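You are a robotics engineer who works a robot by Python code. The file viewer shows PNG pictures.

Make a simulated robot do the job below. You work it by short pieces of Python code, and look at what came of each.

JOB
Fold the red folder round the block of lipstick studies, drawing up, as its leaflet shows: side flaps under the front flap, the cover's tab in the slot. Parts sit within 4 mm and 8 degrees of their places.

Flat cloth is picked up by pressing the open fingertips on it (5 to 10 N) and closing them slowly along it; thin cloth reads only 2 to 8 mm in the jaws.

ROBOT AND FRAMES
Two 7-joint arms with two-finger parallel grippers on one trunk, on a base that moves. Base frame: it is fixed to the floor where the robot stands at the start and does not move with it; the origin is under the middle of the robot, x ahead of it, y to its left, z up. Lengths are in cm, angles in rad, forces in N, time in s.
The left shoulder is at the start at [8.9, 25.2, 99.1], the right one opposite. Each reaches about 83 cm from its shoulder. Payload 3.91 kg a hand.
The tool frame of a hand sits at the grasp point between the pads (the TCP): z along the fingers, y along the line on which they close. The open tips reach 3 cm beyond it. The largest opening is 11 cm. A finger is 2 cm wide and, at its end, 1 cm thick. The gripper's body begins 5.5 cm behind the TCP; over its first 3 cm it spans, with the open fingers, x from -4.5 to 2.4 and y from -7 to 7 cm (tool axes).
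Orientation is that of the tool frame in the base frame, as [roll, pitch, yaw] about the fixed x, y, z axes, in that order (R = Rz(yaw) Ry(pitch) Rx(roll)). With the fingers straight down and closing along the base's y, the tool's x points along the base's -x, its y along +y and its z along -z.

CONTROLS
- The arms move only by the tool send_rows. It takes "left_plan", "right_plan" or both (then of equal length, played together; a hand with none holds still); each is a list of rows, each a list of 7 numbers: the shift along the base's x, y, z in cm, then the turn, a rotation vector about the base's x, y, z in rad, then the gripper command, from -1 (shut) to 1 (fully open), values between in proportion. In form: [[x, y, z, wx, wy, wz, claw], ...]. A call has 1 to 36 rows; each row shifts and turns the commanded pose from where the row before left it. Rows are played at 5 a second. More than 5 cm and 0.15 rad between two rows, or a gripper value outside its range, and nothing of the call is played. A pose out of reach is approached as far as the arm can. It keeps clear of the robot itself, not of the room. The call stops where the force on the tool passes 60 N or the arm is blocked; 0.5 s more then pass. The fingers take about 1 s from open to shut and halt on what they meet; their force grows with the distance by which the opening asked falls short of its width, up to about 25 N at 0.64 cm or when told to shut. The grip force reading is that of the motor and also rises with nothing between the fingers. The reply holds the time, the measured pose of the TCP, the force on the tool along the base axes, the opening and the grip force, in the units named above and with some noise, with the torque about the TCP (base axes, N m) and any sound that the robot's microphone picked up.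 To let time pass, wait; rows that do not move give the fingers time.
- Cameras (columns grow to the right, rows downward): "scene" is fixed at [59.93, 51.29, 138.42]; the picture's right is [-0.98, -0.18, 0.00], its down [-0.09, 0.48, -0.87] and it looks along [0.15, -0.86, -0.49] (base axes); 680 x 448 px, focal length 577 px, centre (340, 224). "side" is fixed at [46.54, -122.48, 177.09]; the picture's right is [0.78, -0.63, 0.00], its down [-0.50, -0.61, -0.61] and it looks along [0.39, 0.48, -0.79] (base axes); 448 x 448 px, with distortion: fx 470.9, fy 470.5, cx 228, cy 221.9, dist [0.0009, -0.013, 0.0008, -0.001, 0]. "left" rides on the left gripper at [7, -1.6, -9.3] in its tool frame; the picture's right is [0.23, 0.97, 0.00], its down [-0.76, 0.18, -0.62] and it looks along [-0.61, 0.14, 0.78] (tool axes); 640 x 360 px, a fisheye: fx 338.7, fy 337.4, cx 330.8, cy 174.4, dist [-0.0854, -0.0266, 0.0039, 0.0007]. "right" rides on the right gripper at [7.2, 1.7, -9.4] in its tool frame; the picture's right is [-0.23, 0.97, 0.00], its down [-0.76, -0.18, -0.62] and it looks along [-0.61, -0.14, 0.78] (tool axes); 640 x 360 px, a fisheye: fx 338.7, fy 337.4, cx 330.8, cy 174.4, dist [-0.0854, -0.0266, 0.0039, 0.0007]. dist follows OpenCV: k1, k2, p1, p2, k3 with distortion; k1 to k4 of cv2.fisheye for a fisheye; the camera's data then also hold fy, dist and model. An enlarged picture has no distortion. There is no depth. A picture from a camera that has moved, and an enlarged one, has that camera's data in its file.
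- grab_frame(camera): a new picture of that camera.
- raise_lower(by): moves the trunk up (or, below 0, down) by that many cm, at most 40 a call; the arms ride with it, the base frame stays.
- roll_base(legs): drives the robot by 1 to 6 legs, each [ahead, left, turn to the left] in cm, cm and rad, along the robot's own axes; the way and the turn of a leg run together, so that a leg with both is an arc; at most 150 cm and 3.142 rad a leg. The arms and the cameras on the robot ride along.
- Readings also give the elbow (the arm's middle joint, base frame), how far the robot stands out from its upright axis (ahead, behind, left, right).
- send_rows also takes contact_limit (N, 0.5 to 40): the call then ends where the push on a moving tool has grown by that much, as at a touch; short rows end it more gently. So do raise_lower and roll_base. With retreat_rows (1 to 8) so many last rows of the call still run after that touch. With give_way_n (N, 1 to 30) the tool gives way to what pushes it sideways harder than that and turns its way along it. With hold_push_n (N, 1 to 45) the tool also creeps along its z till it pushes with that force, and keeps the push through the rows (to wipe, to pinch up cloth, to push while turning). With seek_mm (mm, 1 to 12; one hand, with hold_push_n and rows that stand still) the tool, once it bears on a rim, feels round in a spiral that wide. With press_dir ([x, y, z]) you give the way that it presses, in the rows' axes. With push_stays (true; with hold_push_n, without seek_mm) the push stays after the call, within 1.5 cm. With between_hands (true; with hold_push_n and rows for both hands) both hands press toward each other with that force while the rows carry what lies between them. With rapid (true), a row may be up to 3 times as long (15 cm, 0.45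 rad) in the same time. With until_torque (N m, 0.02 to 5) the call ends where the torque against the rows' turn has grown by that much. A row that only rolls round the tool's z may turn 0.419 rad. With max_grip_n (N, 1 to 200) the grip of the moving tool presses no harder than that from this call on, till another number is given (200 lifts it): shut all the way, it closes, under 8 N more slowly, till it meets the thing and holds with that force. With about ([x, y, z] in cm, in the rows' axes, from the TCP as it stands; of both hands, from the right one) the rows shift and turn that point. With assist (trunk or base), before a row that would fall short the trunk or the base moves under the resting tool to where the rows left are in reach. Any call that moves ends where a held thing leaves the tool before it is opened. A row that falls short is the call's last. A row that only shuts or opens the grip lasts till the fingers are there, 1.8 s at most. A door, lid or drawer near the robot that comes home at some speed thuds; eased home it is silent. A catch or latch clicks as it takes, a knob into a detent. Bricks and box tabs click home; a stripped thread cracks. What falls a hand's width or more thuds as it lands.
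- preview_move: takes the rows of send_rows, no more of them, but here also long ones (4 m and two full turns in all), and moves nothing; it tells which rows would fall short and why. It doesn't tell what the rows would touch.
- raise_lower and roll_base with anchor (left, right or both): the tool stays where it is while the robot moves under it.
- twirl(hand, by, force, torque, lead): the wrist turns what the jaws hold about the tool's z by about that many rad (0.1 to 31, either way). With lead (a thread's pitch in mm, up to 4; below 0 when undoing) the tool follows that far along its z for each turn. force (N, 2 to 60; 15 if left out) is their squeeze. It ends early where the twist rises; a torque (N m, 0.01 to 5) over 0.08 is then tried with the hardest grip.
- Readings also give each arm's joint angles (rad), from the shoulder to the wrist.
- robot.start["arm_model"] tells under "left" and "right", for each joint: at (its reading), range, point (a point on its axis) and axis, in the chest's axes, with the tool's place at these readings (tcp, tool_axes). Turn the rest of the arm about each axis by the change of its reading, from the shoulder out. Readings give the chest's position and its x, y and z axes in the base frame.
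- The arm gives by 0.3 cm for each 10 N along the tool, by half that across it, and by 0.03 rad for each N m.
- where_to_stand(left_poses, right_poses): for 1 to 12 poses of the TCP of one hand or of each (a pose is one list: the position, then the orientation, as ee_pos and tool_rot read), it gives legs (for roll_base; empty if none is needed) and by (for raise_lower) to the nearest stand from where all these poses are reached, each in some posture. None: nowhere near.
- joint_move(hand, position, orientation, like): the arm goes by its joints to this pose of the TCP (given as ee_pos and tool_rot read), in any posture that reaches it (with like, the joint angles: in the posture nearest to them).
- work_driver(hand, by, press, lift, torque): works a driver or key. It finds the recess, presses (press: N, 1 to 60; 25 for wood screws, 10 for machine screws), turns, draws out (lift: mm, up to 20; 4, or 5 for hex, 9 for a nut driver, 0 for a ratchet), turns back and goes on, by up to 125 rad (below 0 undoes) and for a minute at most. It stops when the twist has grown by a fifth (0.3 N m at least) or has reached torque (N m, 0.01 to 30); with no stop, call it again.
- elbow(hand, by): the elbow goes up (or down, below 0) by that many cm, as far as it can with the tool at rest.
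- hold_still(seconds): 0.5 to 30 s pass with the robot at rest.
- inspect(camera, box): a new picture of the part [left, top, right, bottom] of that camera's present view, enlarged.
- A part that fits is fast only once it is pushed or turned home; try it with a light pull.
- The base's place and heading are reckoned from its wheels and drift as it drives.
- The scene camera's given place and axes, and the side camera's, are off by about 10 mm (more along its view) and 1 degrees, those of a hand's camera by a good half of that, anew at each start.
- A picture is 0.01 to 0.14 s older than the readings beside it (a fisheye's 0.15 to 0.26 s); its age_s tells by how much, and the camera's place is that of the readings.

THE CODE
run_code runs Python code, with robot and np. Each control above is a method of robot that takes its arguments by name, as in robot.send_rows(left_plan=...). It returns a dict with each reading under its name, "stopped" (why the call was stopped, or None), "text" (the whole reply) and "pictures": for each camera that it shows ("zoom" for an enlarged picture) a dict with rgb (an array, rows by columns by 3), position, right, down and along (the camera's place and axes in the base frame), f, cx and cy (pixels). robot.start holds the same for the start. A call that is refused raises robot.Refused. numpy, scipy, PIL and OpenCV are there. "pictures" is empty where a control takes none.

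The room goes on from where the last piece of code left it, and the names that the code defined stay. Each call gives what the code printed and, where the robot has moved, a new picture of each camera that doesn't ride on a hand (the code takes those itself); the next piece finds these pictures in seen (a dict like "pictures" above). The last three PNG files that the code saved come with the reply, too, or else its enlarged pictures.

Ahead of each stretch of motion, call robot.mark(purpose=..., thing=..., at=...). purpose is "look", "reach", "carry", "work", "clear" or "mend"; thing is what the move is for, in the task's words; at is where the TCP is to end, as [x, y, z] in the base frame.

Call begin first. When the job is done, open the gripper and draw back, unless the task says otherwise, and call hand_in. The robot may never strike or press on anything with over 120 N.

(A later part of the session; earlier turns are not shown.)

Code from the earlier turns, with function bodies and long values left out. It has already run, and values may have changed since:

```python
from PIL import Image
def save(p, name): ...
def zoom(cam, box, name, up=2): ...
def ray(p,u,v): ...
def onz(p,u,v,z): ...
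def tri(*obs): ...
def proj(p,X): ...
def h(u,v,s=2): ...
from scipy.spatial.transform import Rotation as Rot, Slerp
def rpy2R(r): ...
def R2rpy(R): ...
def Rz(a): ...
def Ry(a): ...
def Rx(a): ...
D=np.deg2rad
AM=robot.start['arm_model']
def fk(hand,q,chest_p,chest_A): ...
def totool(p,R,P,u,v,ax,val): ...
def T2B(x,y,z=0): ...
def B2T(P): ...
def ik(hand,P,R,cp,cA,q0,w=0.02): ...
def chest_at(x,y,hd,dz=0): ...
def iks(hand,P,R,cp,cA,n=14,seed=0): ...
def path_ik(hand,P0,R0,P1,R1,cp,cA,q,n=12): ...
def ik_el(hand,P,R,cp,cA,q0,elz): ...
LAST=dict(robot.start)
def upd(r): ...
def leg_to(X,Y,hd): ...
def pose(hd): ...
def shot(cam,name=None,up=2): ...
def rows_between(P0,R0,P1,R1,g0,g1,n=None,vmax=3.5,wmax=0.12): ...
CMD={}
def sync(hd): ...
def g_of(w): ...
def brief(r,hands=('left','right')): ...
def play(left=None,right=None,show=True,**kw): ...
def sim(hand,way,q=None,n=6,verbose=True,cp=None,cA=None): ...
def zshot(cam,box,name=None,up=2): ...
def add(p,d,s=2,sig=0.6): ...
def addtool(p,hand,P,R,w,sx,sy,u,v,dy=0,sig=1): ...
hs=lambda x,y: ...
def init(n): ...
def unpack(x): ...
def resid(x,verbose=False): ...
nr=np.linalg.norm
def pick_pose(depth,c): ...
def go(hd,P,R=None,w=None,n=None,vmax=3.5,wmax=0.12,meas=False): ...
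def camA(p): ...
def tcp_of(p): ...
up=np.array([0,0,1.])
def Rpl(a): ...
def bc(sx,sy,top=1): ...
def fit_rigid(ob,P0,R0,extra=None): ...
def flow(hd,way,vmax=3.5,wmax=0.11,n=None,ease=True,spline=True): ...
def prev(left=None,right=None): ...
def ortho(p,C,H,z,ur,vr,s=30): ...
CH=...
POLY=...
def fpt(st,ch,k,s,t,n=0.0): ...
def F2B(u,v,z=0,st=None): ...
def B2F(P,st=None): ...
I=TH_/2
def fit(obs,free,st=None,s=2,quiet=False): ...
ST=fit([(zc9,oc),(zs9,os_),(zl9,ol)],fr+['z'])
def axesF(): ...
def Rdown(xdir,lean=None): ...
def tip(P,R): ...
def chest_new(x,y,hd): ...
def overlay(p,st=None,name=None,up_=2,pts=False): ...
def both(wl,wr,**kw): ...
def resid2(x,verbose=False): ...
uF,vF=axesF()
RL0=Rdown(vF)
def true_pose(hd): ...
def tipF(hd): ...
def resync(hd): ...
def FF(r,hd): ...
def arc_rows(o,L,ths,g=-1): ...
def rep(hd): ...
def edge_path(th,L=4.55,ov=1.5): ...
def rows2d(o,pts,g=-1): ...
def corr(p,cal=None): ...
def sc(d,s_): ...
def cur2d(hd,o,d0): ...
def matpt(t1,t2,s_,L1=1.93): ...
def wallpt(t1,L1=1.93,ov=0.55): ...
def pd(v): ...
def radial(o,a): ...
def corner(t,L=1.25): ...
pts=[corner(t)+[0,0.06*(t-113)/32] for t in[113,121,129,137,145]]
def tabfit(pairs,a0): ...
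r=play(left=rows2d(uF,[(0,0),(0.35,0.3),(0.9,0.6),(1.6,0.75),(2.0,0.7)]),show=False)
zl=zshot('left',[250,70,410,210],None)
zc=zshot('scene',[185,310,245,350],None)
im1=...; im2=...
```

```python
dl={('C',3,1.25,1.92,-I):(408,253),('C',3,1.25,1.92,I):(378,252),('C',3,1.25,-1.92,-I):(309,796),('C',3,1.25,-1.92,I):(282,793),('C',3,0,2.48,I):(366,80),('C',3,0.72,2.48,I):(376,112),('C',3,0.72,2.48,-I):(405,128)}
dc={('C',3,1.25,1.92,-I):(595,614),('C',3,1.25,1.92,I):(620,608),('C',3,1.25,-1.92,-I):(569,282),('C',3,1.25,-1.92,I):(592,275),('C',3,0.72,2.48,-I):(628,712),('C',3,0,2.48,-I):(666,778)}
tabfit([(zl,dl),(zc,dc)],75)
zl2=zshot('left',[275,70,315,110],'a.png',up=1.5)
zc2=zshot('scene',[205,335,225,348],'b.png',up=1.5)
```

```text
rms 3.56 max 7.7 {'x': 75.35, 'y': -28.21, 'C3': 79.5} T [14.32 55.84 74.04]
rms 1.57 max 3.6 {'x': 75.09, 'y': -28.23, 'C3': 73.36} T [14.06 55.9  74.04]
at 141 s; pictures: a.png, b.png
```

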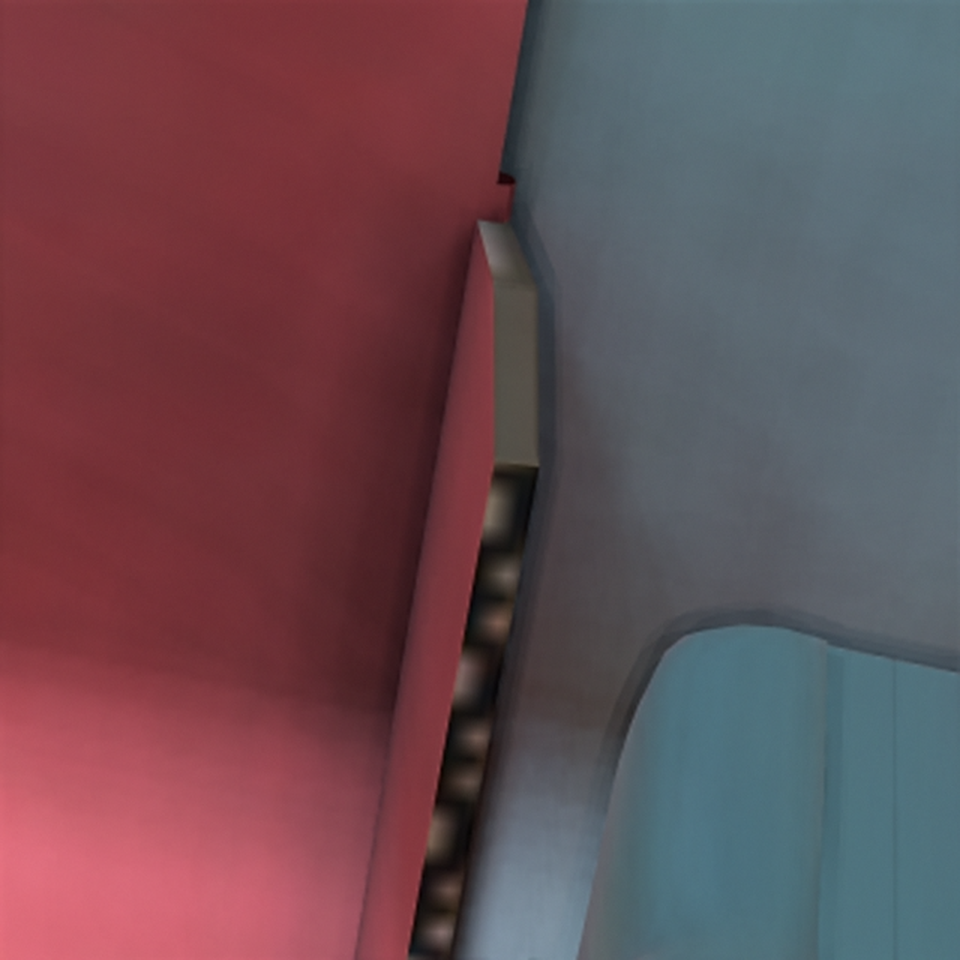

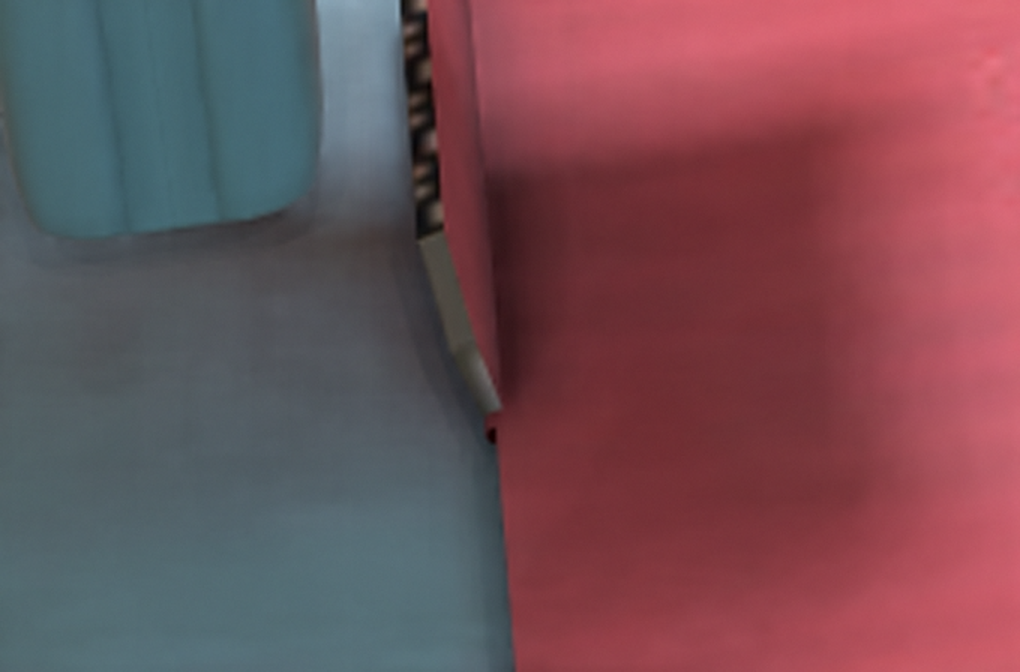

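```python
ST['C3']=76
c0=cur2d('left',uF,20.52); print(c0)
pts=[c0,np.array([0.65,0.9]),np.array([0.1,0.85]),np.array([-0.45,0.8]),np.array([-0.95,0.78]),np.array([-1.3,0.72]),np.array([-1.42,0.56]),np.array([-1.48,0.42])]
rows=rows2d(uF,pts)
robot.mark(purpose='work',thing="cover's tab",at=pd(F2B(20.52-1.48+1,0.4,0.42+3)))
r=play(left=rows,contact_limit=8)
rep('left'); print(cur2d('left',uF,20.52))
zl=zshot('left',[250,70,410,210],'a.png',up=2)
zc=zshot('scene',[195,310,255,350],'b.png',up=2)
```

```text
[1.03 1.32]
t 142.6 stopped=None
 left P[ 93.06 -19.55  77.43] T[33.79 58.94 77.43] rpy[3.124, 0.0, 1.989] F[-0.6, -0.4, 2.1] tq[0.03, 0.03, -0.02] w0.00 gf17.2
    q[ 1.96  0.11 -1.63  1.16  1.44 -1.42 -0.41] elbowT[ 15.39  83.83 101.18] 
left joints allow a turn about the tool's z of: [2.443, -3.491] chest [43.84, -36.96, 107.91]
left F [-1.14  0.4   1.4 ] tq [ 0.02  0.01 -0.02] tip [19.81  0.48  0.47] rep [19.86  0.45  0.39] | other F [-1.3  -2.16 18.  ]
[-1.68  0.43]
at 143 s; pictures: scene, side, a.png, b.png
```

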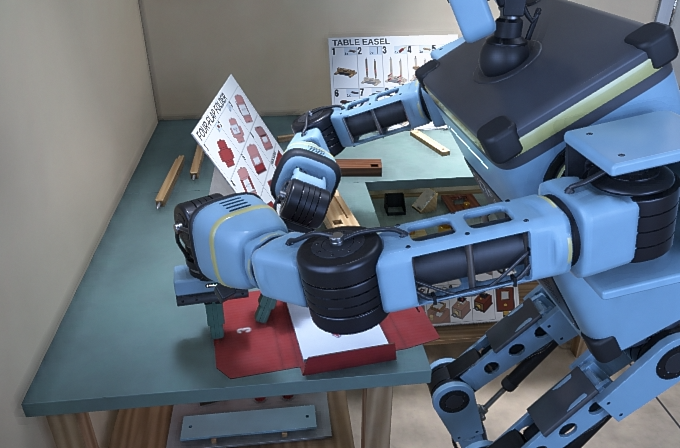

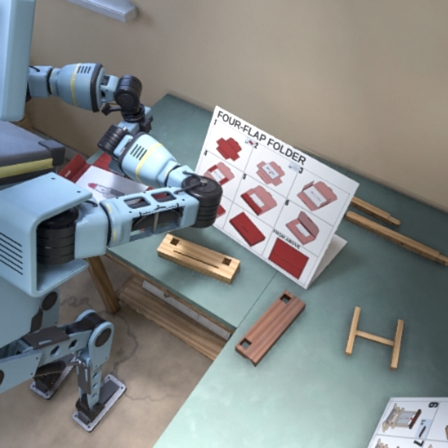

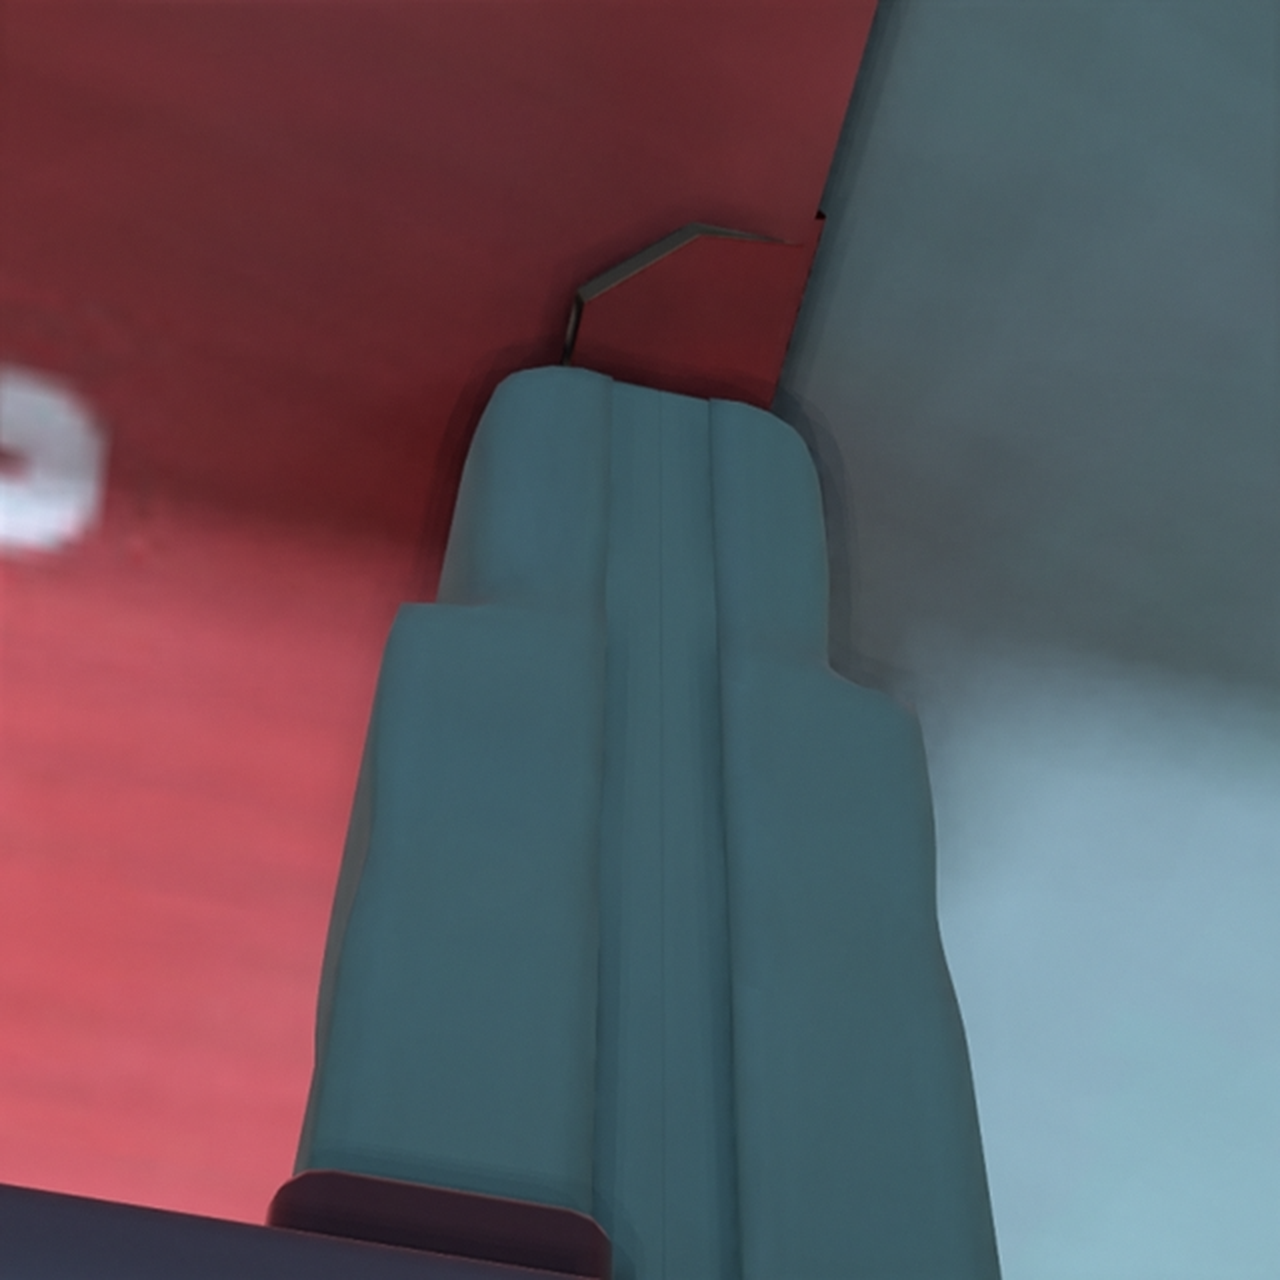

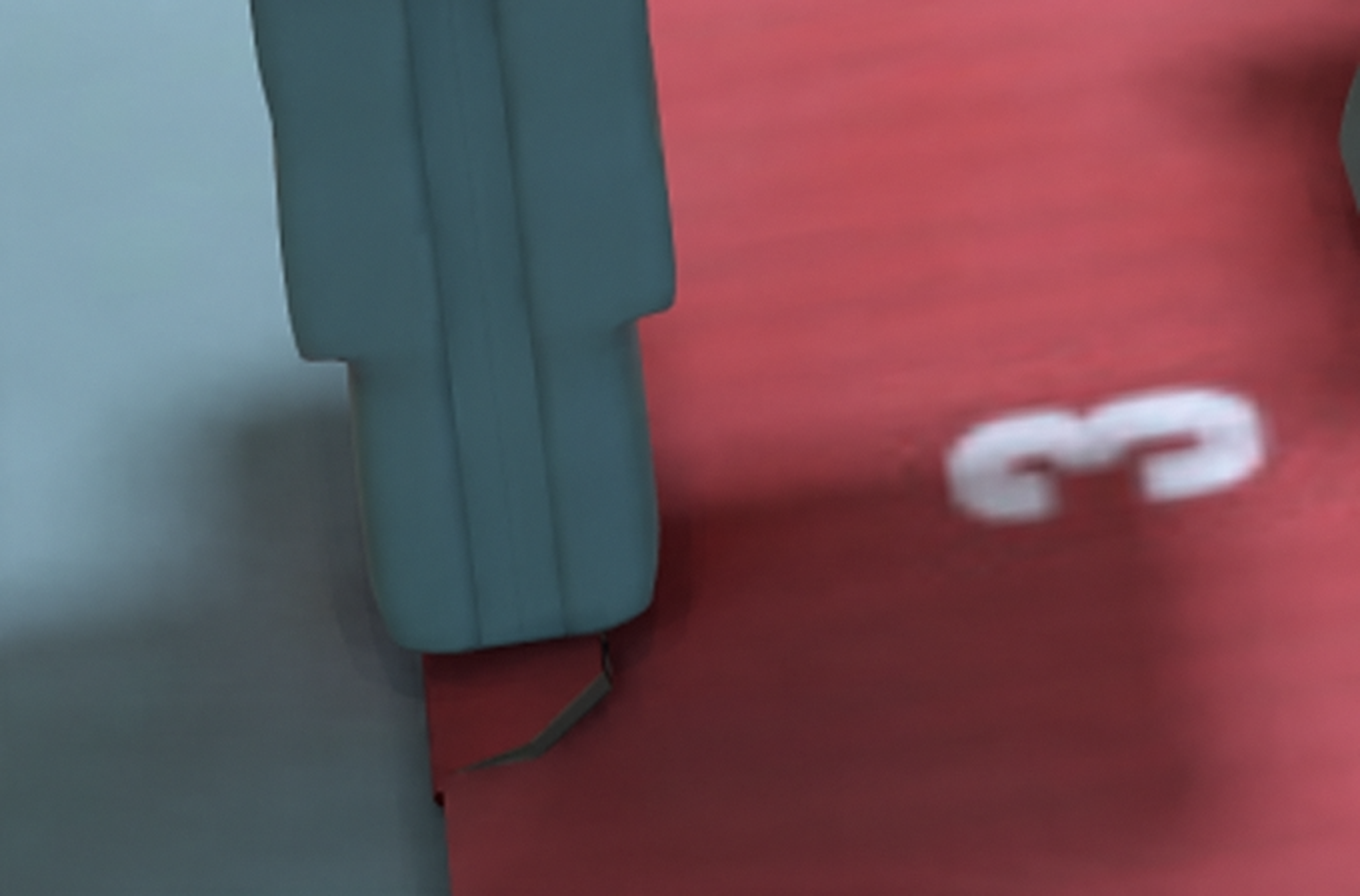

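```python
dl={('C',3,1.25,1.92,-I):(583,301),('C',3,1.25,1.92,I):(577,291),('C',3,0.72,2.48,I):(695,222),('C',3,0.72,2.48,-I):(700,236)}
dc={('C',3,1.25,1.92,-I):(605,674),('C',3,1.25,1.92,I):(611,686),('C',3,0.72,2.48,-I):(527,745),('C',3,0.72,2.48,I):(535,758)}
tabfit([(zl,dl),(zc,dc)],160)
c0=cur2d('left',uF,20.52)
pts=[c0,np.array([-1.55,0.7]),np.array([-1.2,1.1]),np.array([-0.5,1.5]),np.array([0.4,1.65]),np.array([0.9,1.65])]
r=play(left=rows2d(uF,pts))
rep('left'); print(cur2d('left',uF,20.52))
zl=zshot('left',[250,70,410,210],'a.png',up=2)
zc=zshot('scene',[185,310,245,350],'b.png',up=2)
```

```text
rms 2.07 max 4.3 {'x': 75.36, 'y': -28.3, 'C3': 179.68} T [14.3  55.75 74.04]
rms 2.38 max 3.2 {'x': 75.19, 'y': -28.19, 'C3': 172.32} T [14.17 55.91 74.04]
t 144.5 stopped=None
 left P[ 95.47 -18.35  78.83] T[36.44 59.38 78.83] rpy[3.126, 0.002, 1.991] F[0.2, -0.5, 0.1] tq[-0.01, 0.01, 0.04] w0.00 gf17.4
    q[ 1.97  0.06 -1.61  1.01  1.45 -1.44 -0.52] elbowT[ 15.61  81.82 101.58] 
left joints allow a turn about the tool's z of: [2.443, -3.491] chest [43.85, -36.96, 107.91]
left F [ 0.16 -0.62  0.4 ] tq [-0.   -0.03  0.05] tip [22.48  0.5   1.75] rep [22.58  0.51  1.77] | other F [-2.67 -1.54 18.3 ]
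[1.01 1.76]
at 145 s; pictures: scene, side, a.png, b.png
```

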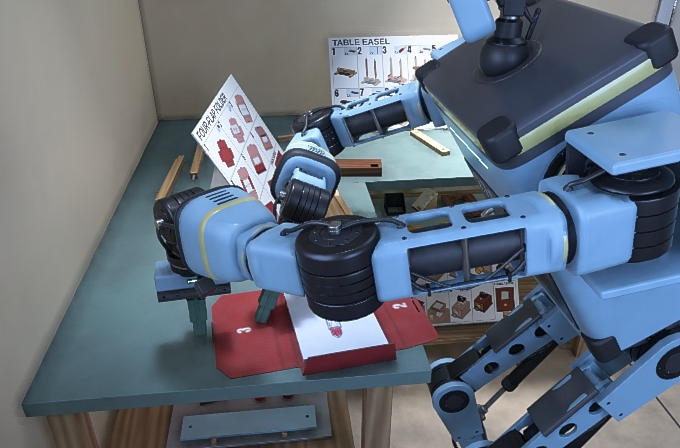

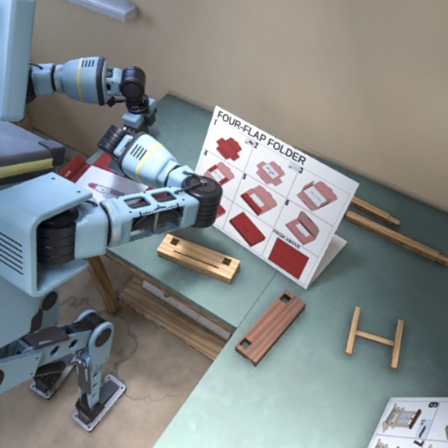

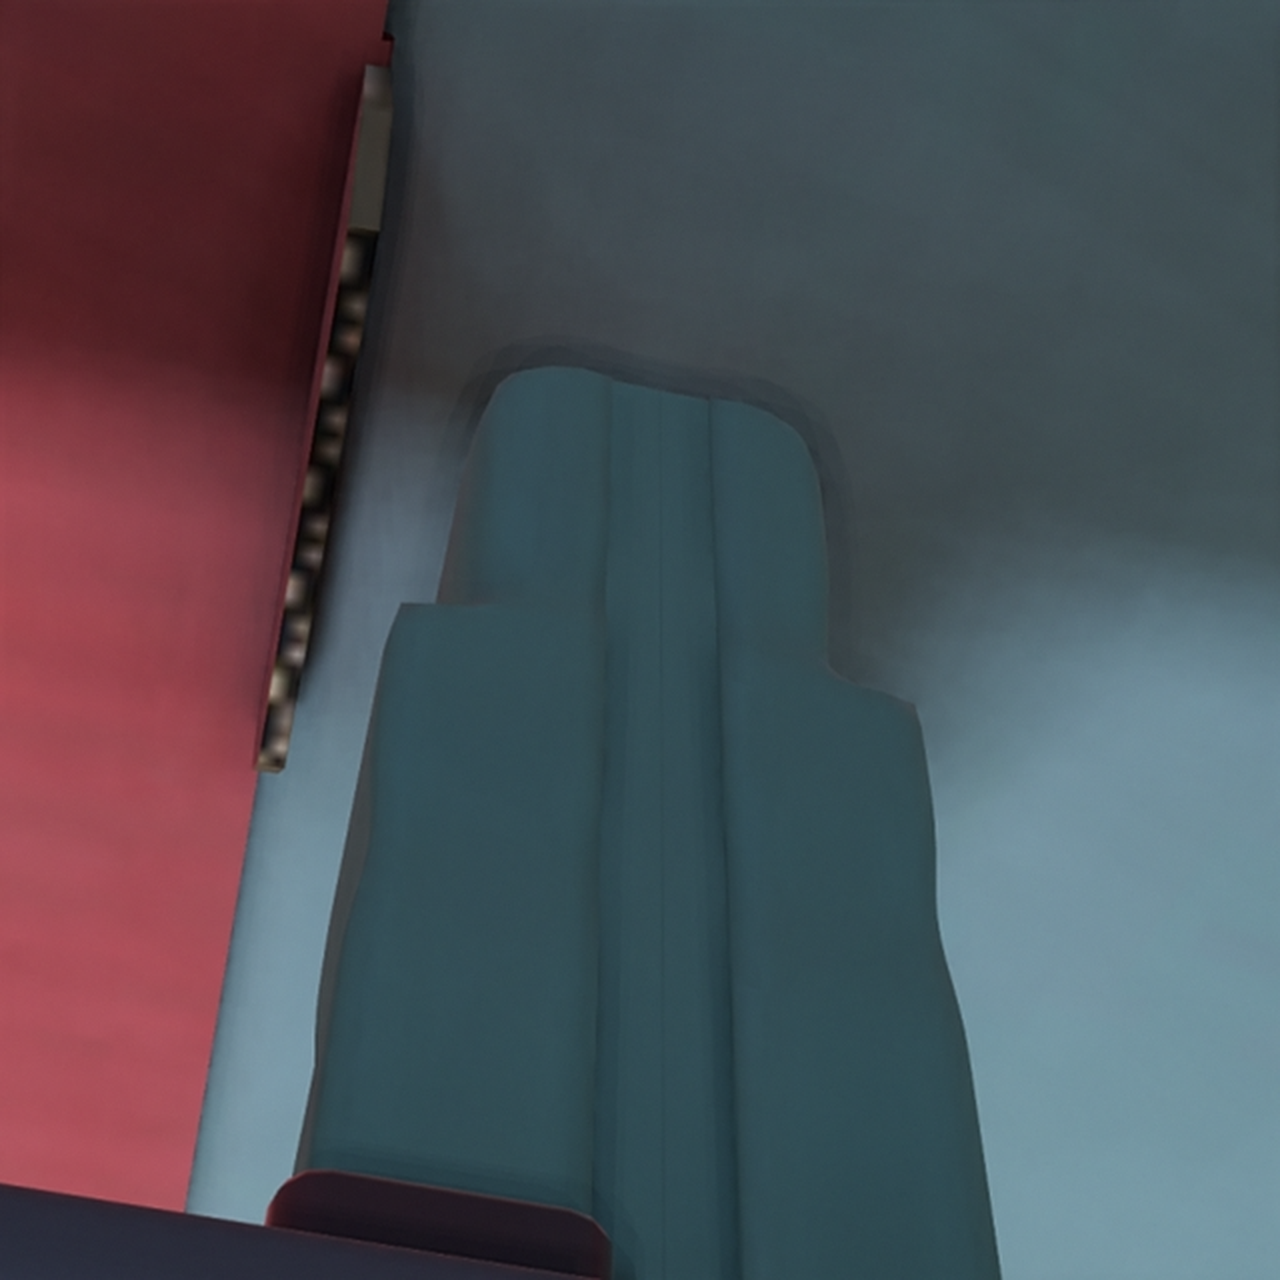

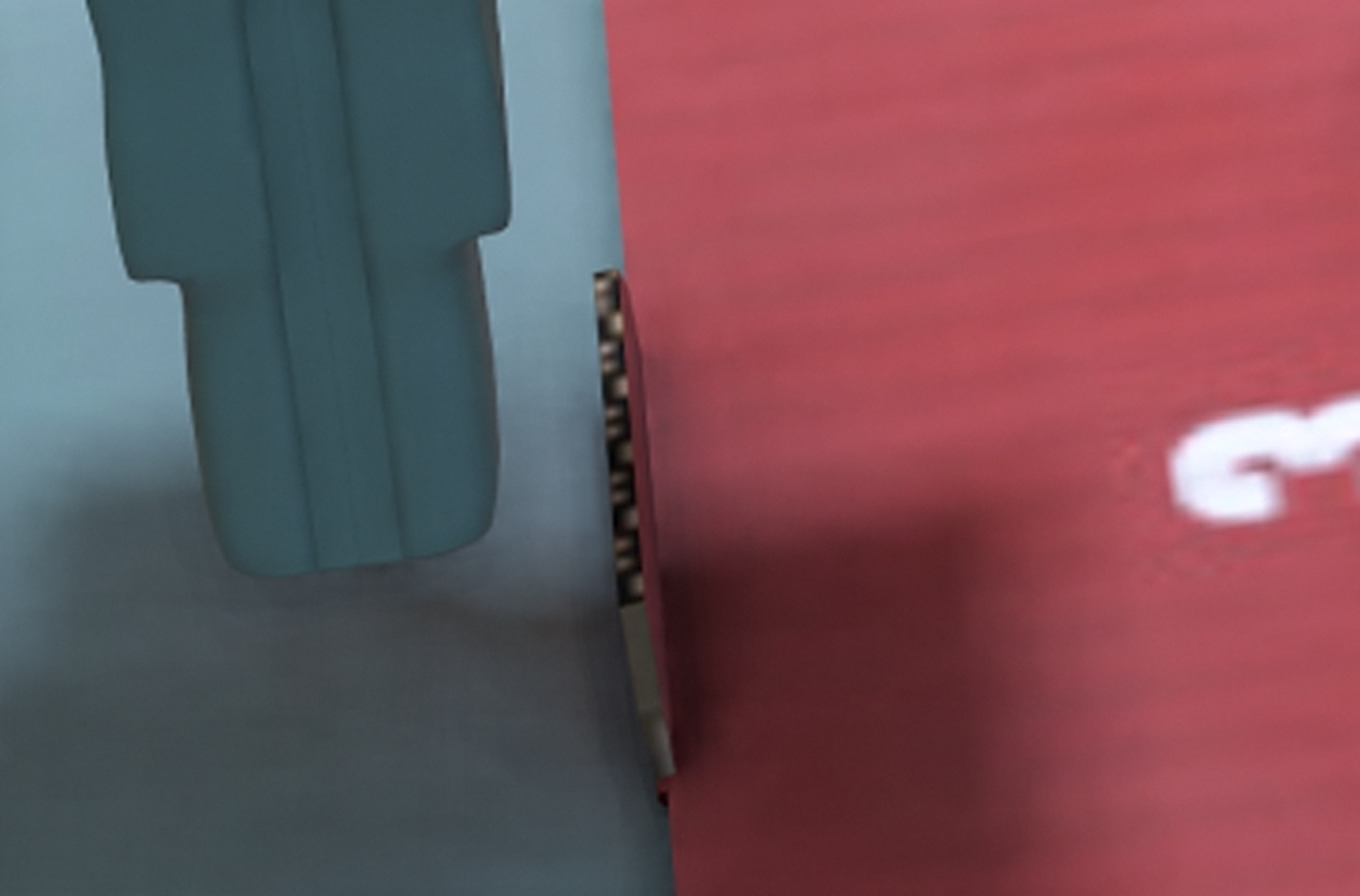

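```python
dl={('C',3,1.25,1.92,-I):(379,233),('C',3,1.25,1.92,I):(349,231),('C',3,1.25,-1.92,-I):(284,770),('C',3,1.25,-1.92,I):(257,768),('C',3,0,2.48,I):(366,65),('C',3,0.72,2.48,I):(360,101),('C',3,0.72,2.48,-I):(391,108)}
dc={('C',3,1.25,1.92,-I):(620,606),('C',3,1.25,1.92,I):(645,602),('C',3,1.25,-1.92,-I):(594,273),('C',3,1.25,-1.92,I):(619,269),('C',3,0.72,2.48,-I):(641,712),('C',3,0,2.48,-I):(666,778)}
tabfit([(zl,dl),(zc,dc)],85)
# separate per-picture fits with free z and heading
for p,d in((zl,dl),(zc,dc)): fit([(p,d)],['x','y','z','h','C3'],dict(ST,C3=85))
```

```text
rms 3.63 max 9.2 {'x': 75.29, 'y': -28.22, 'C3': 87.64} T [14.26 55.85 74.04]
rms 1.92 max 4.5 {'x': 75.07, 'y': -28.2, 'C3': 82.24} T [14.06 55.93 74.04]
rms 1.76 max 5.3 {'x': 75.16, 'y': -27.96, 'z': 74.55, 'h': 24.04, 'C3': 86.61} T [14.22 56.13 74.55]
rms 1.24 max 3.8 {'x': 74.19, 'y': -26.41, 'z': 75.57, 'h': 23.93, 'C3': 82.0} T [13.74 57.9  75.57]
at 145 s; pictures: none, as the robot has not moved
```

```python
ST['C3']=85
def segd(a,b,c,d):
    A=a+(b-a)*np.linspace(0,1,12)[:,None]; B=c+(d-c)*np.linspace(0,1,12)[:,None]
    return np.min(np.linalg.norm(A[:,None]-B[None],axis=2))
def rowposes(hd,rows,start=None):
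    P,R=(CMD[hd][0].copy(),CMD[hd][1].copy()) if start is None else start; out=[]
    for x in rows:
        P=P+np.array(x[:3]); R=Rot.from_rotvec(x[3:6]).as_matrix()@R; out.append((P,R))
    return out
def check(PL=None,PR=None,q=None,every=1):
    cp=np.array(LAST['chest position']); cA=LAST['chest axes']
    q=dict(q or {hd:np.array(LAST[hd+'_joint angles']) for hd in('left','right')})
    n=max(len(PL or []),len(PR or []))
    for i in range(n):
        K={};E={}
        for hd,Ps in(('left',PL),('right',PR)):
            e=0;m=9
            if Ps: q[hd],e,m=ik(hd,*Ps[min(i,len(Ps)-1)],cp,cA,q[hd],0.05)
            K[hd]=fk(hd,q[hd],cp,cA); E[hd]=(round(e,2),round(m,2))
        l,r_=K['left'],K['right']
        if i%every==0 or i==n-1: print(i,'wrists %.1f'%nr(l[2][5]-r_[2][5]),'forearms %.1f'%segd(l[2][3],l[2][5],r_[2][3],r_[2][5]),'bodies %.1f'%segd(l[0]-6*l[1][:,2],l[2][5],r_[0]-6*r_[1][:,2],r_[2][5]),'L fore-R hand %.1f'%segd(l[2][3],l[2][5],r_[0],r_[2][5]),'R fore-L hand %.1f'%segd(r_[2][3],r_[2][5],l[0],l[2][5]),E,'elbL',B2T(l[2][3]).round(0),'elbR',B2T(r_[2][3]).round(0),'wrR',B2T(r_[2][5]).round(0))
    return q
resync('left'); resync('right'); CMD['right'][0]=CMD['right'][0]-up*0.85
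print(B2F(CMD['right'][0]), Rz(ST['h']).T@CMD['right'][1], 'tcp-wrist',nr(fk('left',np.array(LAST['left_joint angles']),np.array(LAST['chest position']),LAST['chest axes'])[2][5]-pose('left')[0]))
RB0=Rdown(-uF); RH1=Rdown(-vF,[(-vF,25),(-uF,8)])
wl=[(tip(F2B(21.5,4,5.5),CMD['left'][1]),None),(tip(F2B(10,13,7.5),Rdown(vF-uF)),Rdown(vF-uF),1.5),(tip(F2B(0,13.5,5.8),RB0),RB0,3.0)]
wr=[(tip(F2B(11.5,-2,3),CMD['right'][1]),None),(tip(F2B(4,-5,3.5),RH1),RH1),(tip(F2B(0,-6,1.8),RH1),RH1)]
pl=both(wl,wr); print(len(pl['left']))
q_=check(rowposes('left',pl['left']),rowposes('right',pl['right']),every=2)
print(prev(**pl))
```

```text
[11.18 -2.2   2.26] [[ 0.04 -0.9   0.43]
 [-0.98  0.05  0.2 ]
 [-0.2  -0.43 -0.88]] tcp-wrist 18.79665436504649
18
0 wrists 21.2 forearms 20.9 bodies 15.0 L fore-R hand 20.4 R fore-L hand 20.6 {'left': (np.float64(0.0), np.float64(0.5)), 'right': (np.float64(0.0), np.float64(0.56))} elbL [ 16.  83. 102.] elbR [13. 20. 94.] wrR [18. 50. 94.]
2 wrists 22.2 forearms 22.2 bodies 15.9 L fore-R hand 21.6 R fore-L hand 21.4 {'left': (np.float64(0.0), np.float64(0.5)), 'right': (np.float64(0.0), np.float64(0.51))} elbL [ 15.  88. 104.] elbR [13. 20. 96.] wrR [17. 50. 96.]
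4 wrists 22.4 forearms 22.4 bodies 16.6 L fore-R hand 22.0 R fore-L hand 21.6 {'left': (np.float64(0.0), np.float64(0.48)), 'right': (np.float64(0.0), np.float64(0.48))} elbL [ 14.  92. 104.] elbR [13. 19. 96.] wrR [17. 49. 97.]
6 wrists 23.6 forearms 23.6 bodies 18.2 L fore-R hand 23.3 R fore-L hand 22.8 {'left': (np.float64(0.0), np.float64(0.46)), 'right': (np.float64(0.0), np.float64(0.46))} elbL [ 13.  96. 104.] elbR [12. 17. 96.] wrR [17. 48. 97.]
8 wrists 25.5 forearms 25.5 bodies 20.2 L fore-R hand 25.1 R fore-L hand 24.7 {'left': (np.float64(0.0), np.float64(0.45)), 'right': (np.float64(0.0), np.float64(0.43))} elbL [ 12.  98. 104.] elbR [11. 16. 96.] wrR [18. 46. 97.]
10 wrists 27.4 forearms 27.4 bodies 22.0 L fore-R hand 26.9 R fore-L hand 26.8 {'left': (np.float64(0.0), np.float64(0.44)), 'right': (np.float64(0.0), np.float64(0.4))} elbL [ 11. 100. 104.] elbR [10. 14. 96.] wrR [17. 44. 97.]
12 wrists 29.1 forearms 29.1 bodies 23.4 L fore-R hand 28.2 R fore-L hand 28.5 {'left': (np.float64(0.0), np.float64(0.42)), 'right': (np.float64(0.0), np.float64(0.38))} elbL [ 10. 101. 104.] elbR [ 9. 13. 96.] wrR [17. 42. 97.]
14 wrists 29.7 forearms 29.7 bodies 23.9 L fore-R hand 28.8 R fore-L hand 29.1 {'left': (np.float64(0.0), np.float64(0.33)), 'right': (np.float64(0.0), np.float64(0.32))} elbL [ 10. 101. 103.] elbR [ 8. 11. 96.] wrR [16. 41. 97.]
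16 wrists 29.7 forearms 29.7 bodies 23.9 L fore-R hand 28.8 R fore-L hand 29.0 {'left': (np.float64(0.0), np.float64(0.26)), 'right': (np.float64(0.0), np.float64(0.26))} elbL [ 10. 100. 102.] elbR [ 7. 10. 95.] wrR [14. 41. 96.]
17 wrists 29.6 forearms 29.6 bodies 23.8 L fore-R hand 28.8 R fore-L hand 28.9 {'left': (np.float64(0.0), np.float64(0.25)), 'right': (np.float64(0.0), np.float64(0.24))} elbL [ 10. 100. 102.] elbR [ 7. 10. 95.] wrR [13. 40. 96.]
every row is in reach
at 145 s; pictures: scene, side
```

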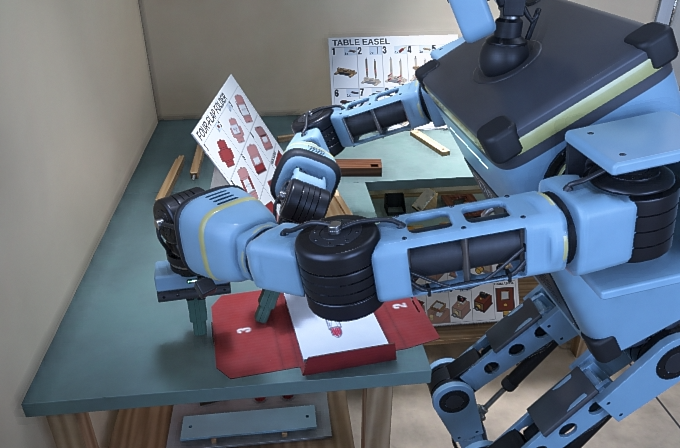

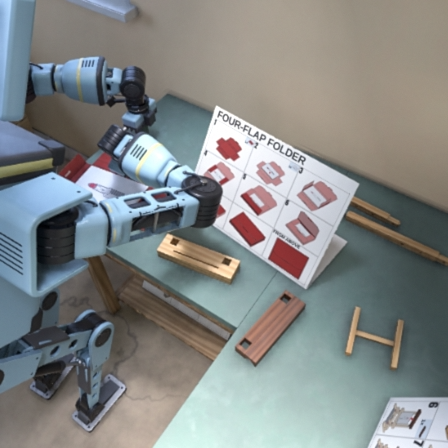

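```python
def RB(lean): return Rdown(-uF,[(vF,lean)])
def pinch_pose(t1,lean,s0=0.35,u=0.0):
    R=RB(lean); hg=F2B(u,11+1.93*np.cos(D(t1)),1.93*np.sin(D(t1)))
    return (hg-R[:,2]*(s0+3),R)
PL=[pinch_pose(0,0),pinch_pose(30,-3),pinch_pose(60,-10),pinch_pose(85,-20),(tip(F2B(0,9.5,1.2),RB(10)),RB(10)),(tip(F2B(0,6.7,1.8),RB(10)),RB(10))]
q2=check(PL,[(tip(F2B(0,-6,1.2),RH1),RH1)],q=q_)
print(q2, np.array(AM['left']['range']))
```

```text
0 wrists 28.4 forearms 28.4 bodies 22.8 L fore-R hand 26.2 R fore-L hand 28.4 {'left': (np.float64(0.0), np.float64(0.31)), 'right': (np.float64(0.0), np.float64(0.25))} elbL [10. 99. 99.] elbR [ 7. 10. 95.] wrR [13. 40. 95.]
1 wrists 27.0 forearms 27.0 bodies 22.0 L fore-R hand 25.3 R fore-L hand 27.0 {'left': (np.float64(0.0), np.float64(0.33)), 'right': (np.float64(0.0), np.float64(0.25))} elbL [ 11.  98. 100.] elbR [ 7. 10. 95.] wrR [13. 40. 95.]
2 wrists 23.7 forearms 23.7 bodies 20.2 L fore-R hand 22.4 R fore-L hand 23.7 {'left': (np.float64(0.0), np.float64(0.33)), 'right': (np.float64(0.0), np.float64(0.25))} elbL [ 13.  95. 100.] elbR [ 7. 10. 95.] wrR [13. 40. 95.]
3 wrists 19.1 forearms 19.1 bodies 17.2 L fore-R hand 18.0 R fore-L hand 19.1 {'left': (np.float64(0.0), np.float64(0.2)), 'right': (np.float64(0.0), np.float64(0.25))} elbL [ 14.  90. 101.] elbR [ 7. 10. 95.] wrR [13. 40. 95.]
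4 wrists 28.8 forearms 28.8 bodies 20.9 L fore-R hand 26.8 R fore-L hand 28.0 {'left': (np.float64(0.0), np.float64(0.3)), 'right': (np.float64(0.0), np.float64(0.25))} elbL [  9. 100.  98.] elbR [ 7. 10. 95.] wrR [13. 40. 95.]
5 wrists 26.1 forearms 26.1 bodies 18.2 L fore-R hand 24.5 R fore-L hand 25.1 {'left': (np.float64(0.0), np.float64(0.35)), 'right': (np.float64(0.0), np.float64(0.25))} elbL [11. 97. 98.] elbR [ 7. 10. 95.] wrR [13. 40. 95.]
{'left': array([ 1.83,  0.54, -1.58,  2.17,  1.25, -1.41,  1.73]), 'right': array([ 1.61,  0.81, -1.42,  2.26,  1.13, -1.16, -0.27])} [[-1.15  2.97]
 [-0.4   2.57]
 [-2.57  2.57]
 [ 0.03  2.51]
 [-2.86  2.86]
 [-2.01  2.01]
 [-3.    3.  ]]
at 145 s; pictures: none, as the robot has not moved
```

```python
robot.mark(purpose='reach',thing='left side flap of the folder',at=pd(wl[-1][0]))
r=play(**pl)
rep('left'); print(tipF('right'))
zl=zshot('left',[110,0,530,260],None); zr=zshot('right',[110,0,530,260],None); zc=zshot('scene',[240,270,440,402],None)
overlay(zl,ST,'a.png'); overlay(zr,ST,'b.png'); overlay(zc,ST,'c.png');
```

```text
t 149.6 stopped=None
 left P[ 69.76 -15.81  82.72] T[12.6  69.34 82.72] rpy[3.138, 0.003, -2.72] F[0.0, 0.6, -0.3] tq[0.0, 0.0, 0.0] w2.98 gf0.1
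    q[ 1.98  0.63 -1.61  2.25  1.41 -1.55  1.72] elbowT[ 10.45 100.21 102.86]
 right P[ 77.8  -34.84  78.5 ] T[14.72 48.79 78.5 ] rpy[-3.005, 0.433, -1.093] F[-0.5, 0.0, -0.4] tq[0.01, -0.02, 0.02] w0.01 gf19.4
    q[ 1.62  0.8  -1.41  2.26  1.16 -1.18 -0.27] elbowT[ 7.09 10.37 94.86] 
left joints allow a turn about the tool's z of: [4.712, -1.222]
right joints allow a turn about the tool's z of: [3.84, -3.316] chest [43.92, -36.96, 107.99]
left F [0.21 0.46 0.8 ] tq [ 0.01  0.01 -0.02] tip [ 0.3  13.4   5.59] rep [ 0.11 13.43  5.68] | other F [ 0.52 -0.78 -0.1 ]
[-0.01 -5.97  1.74]
at 150 s; pictures: scene, side, a.png, b.png, c.png
```

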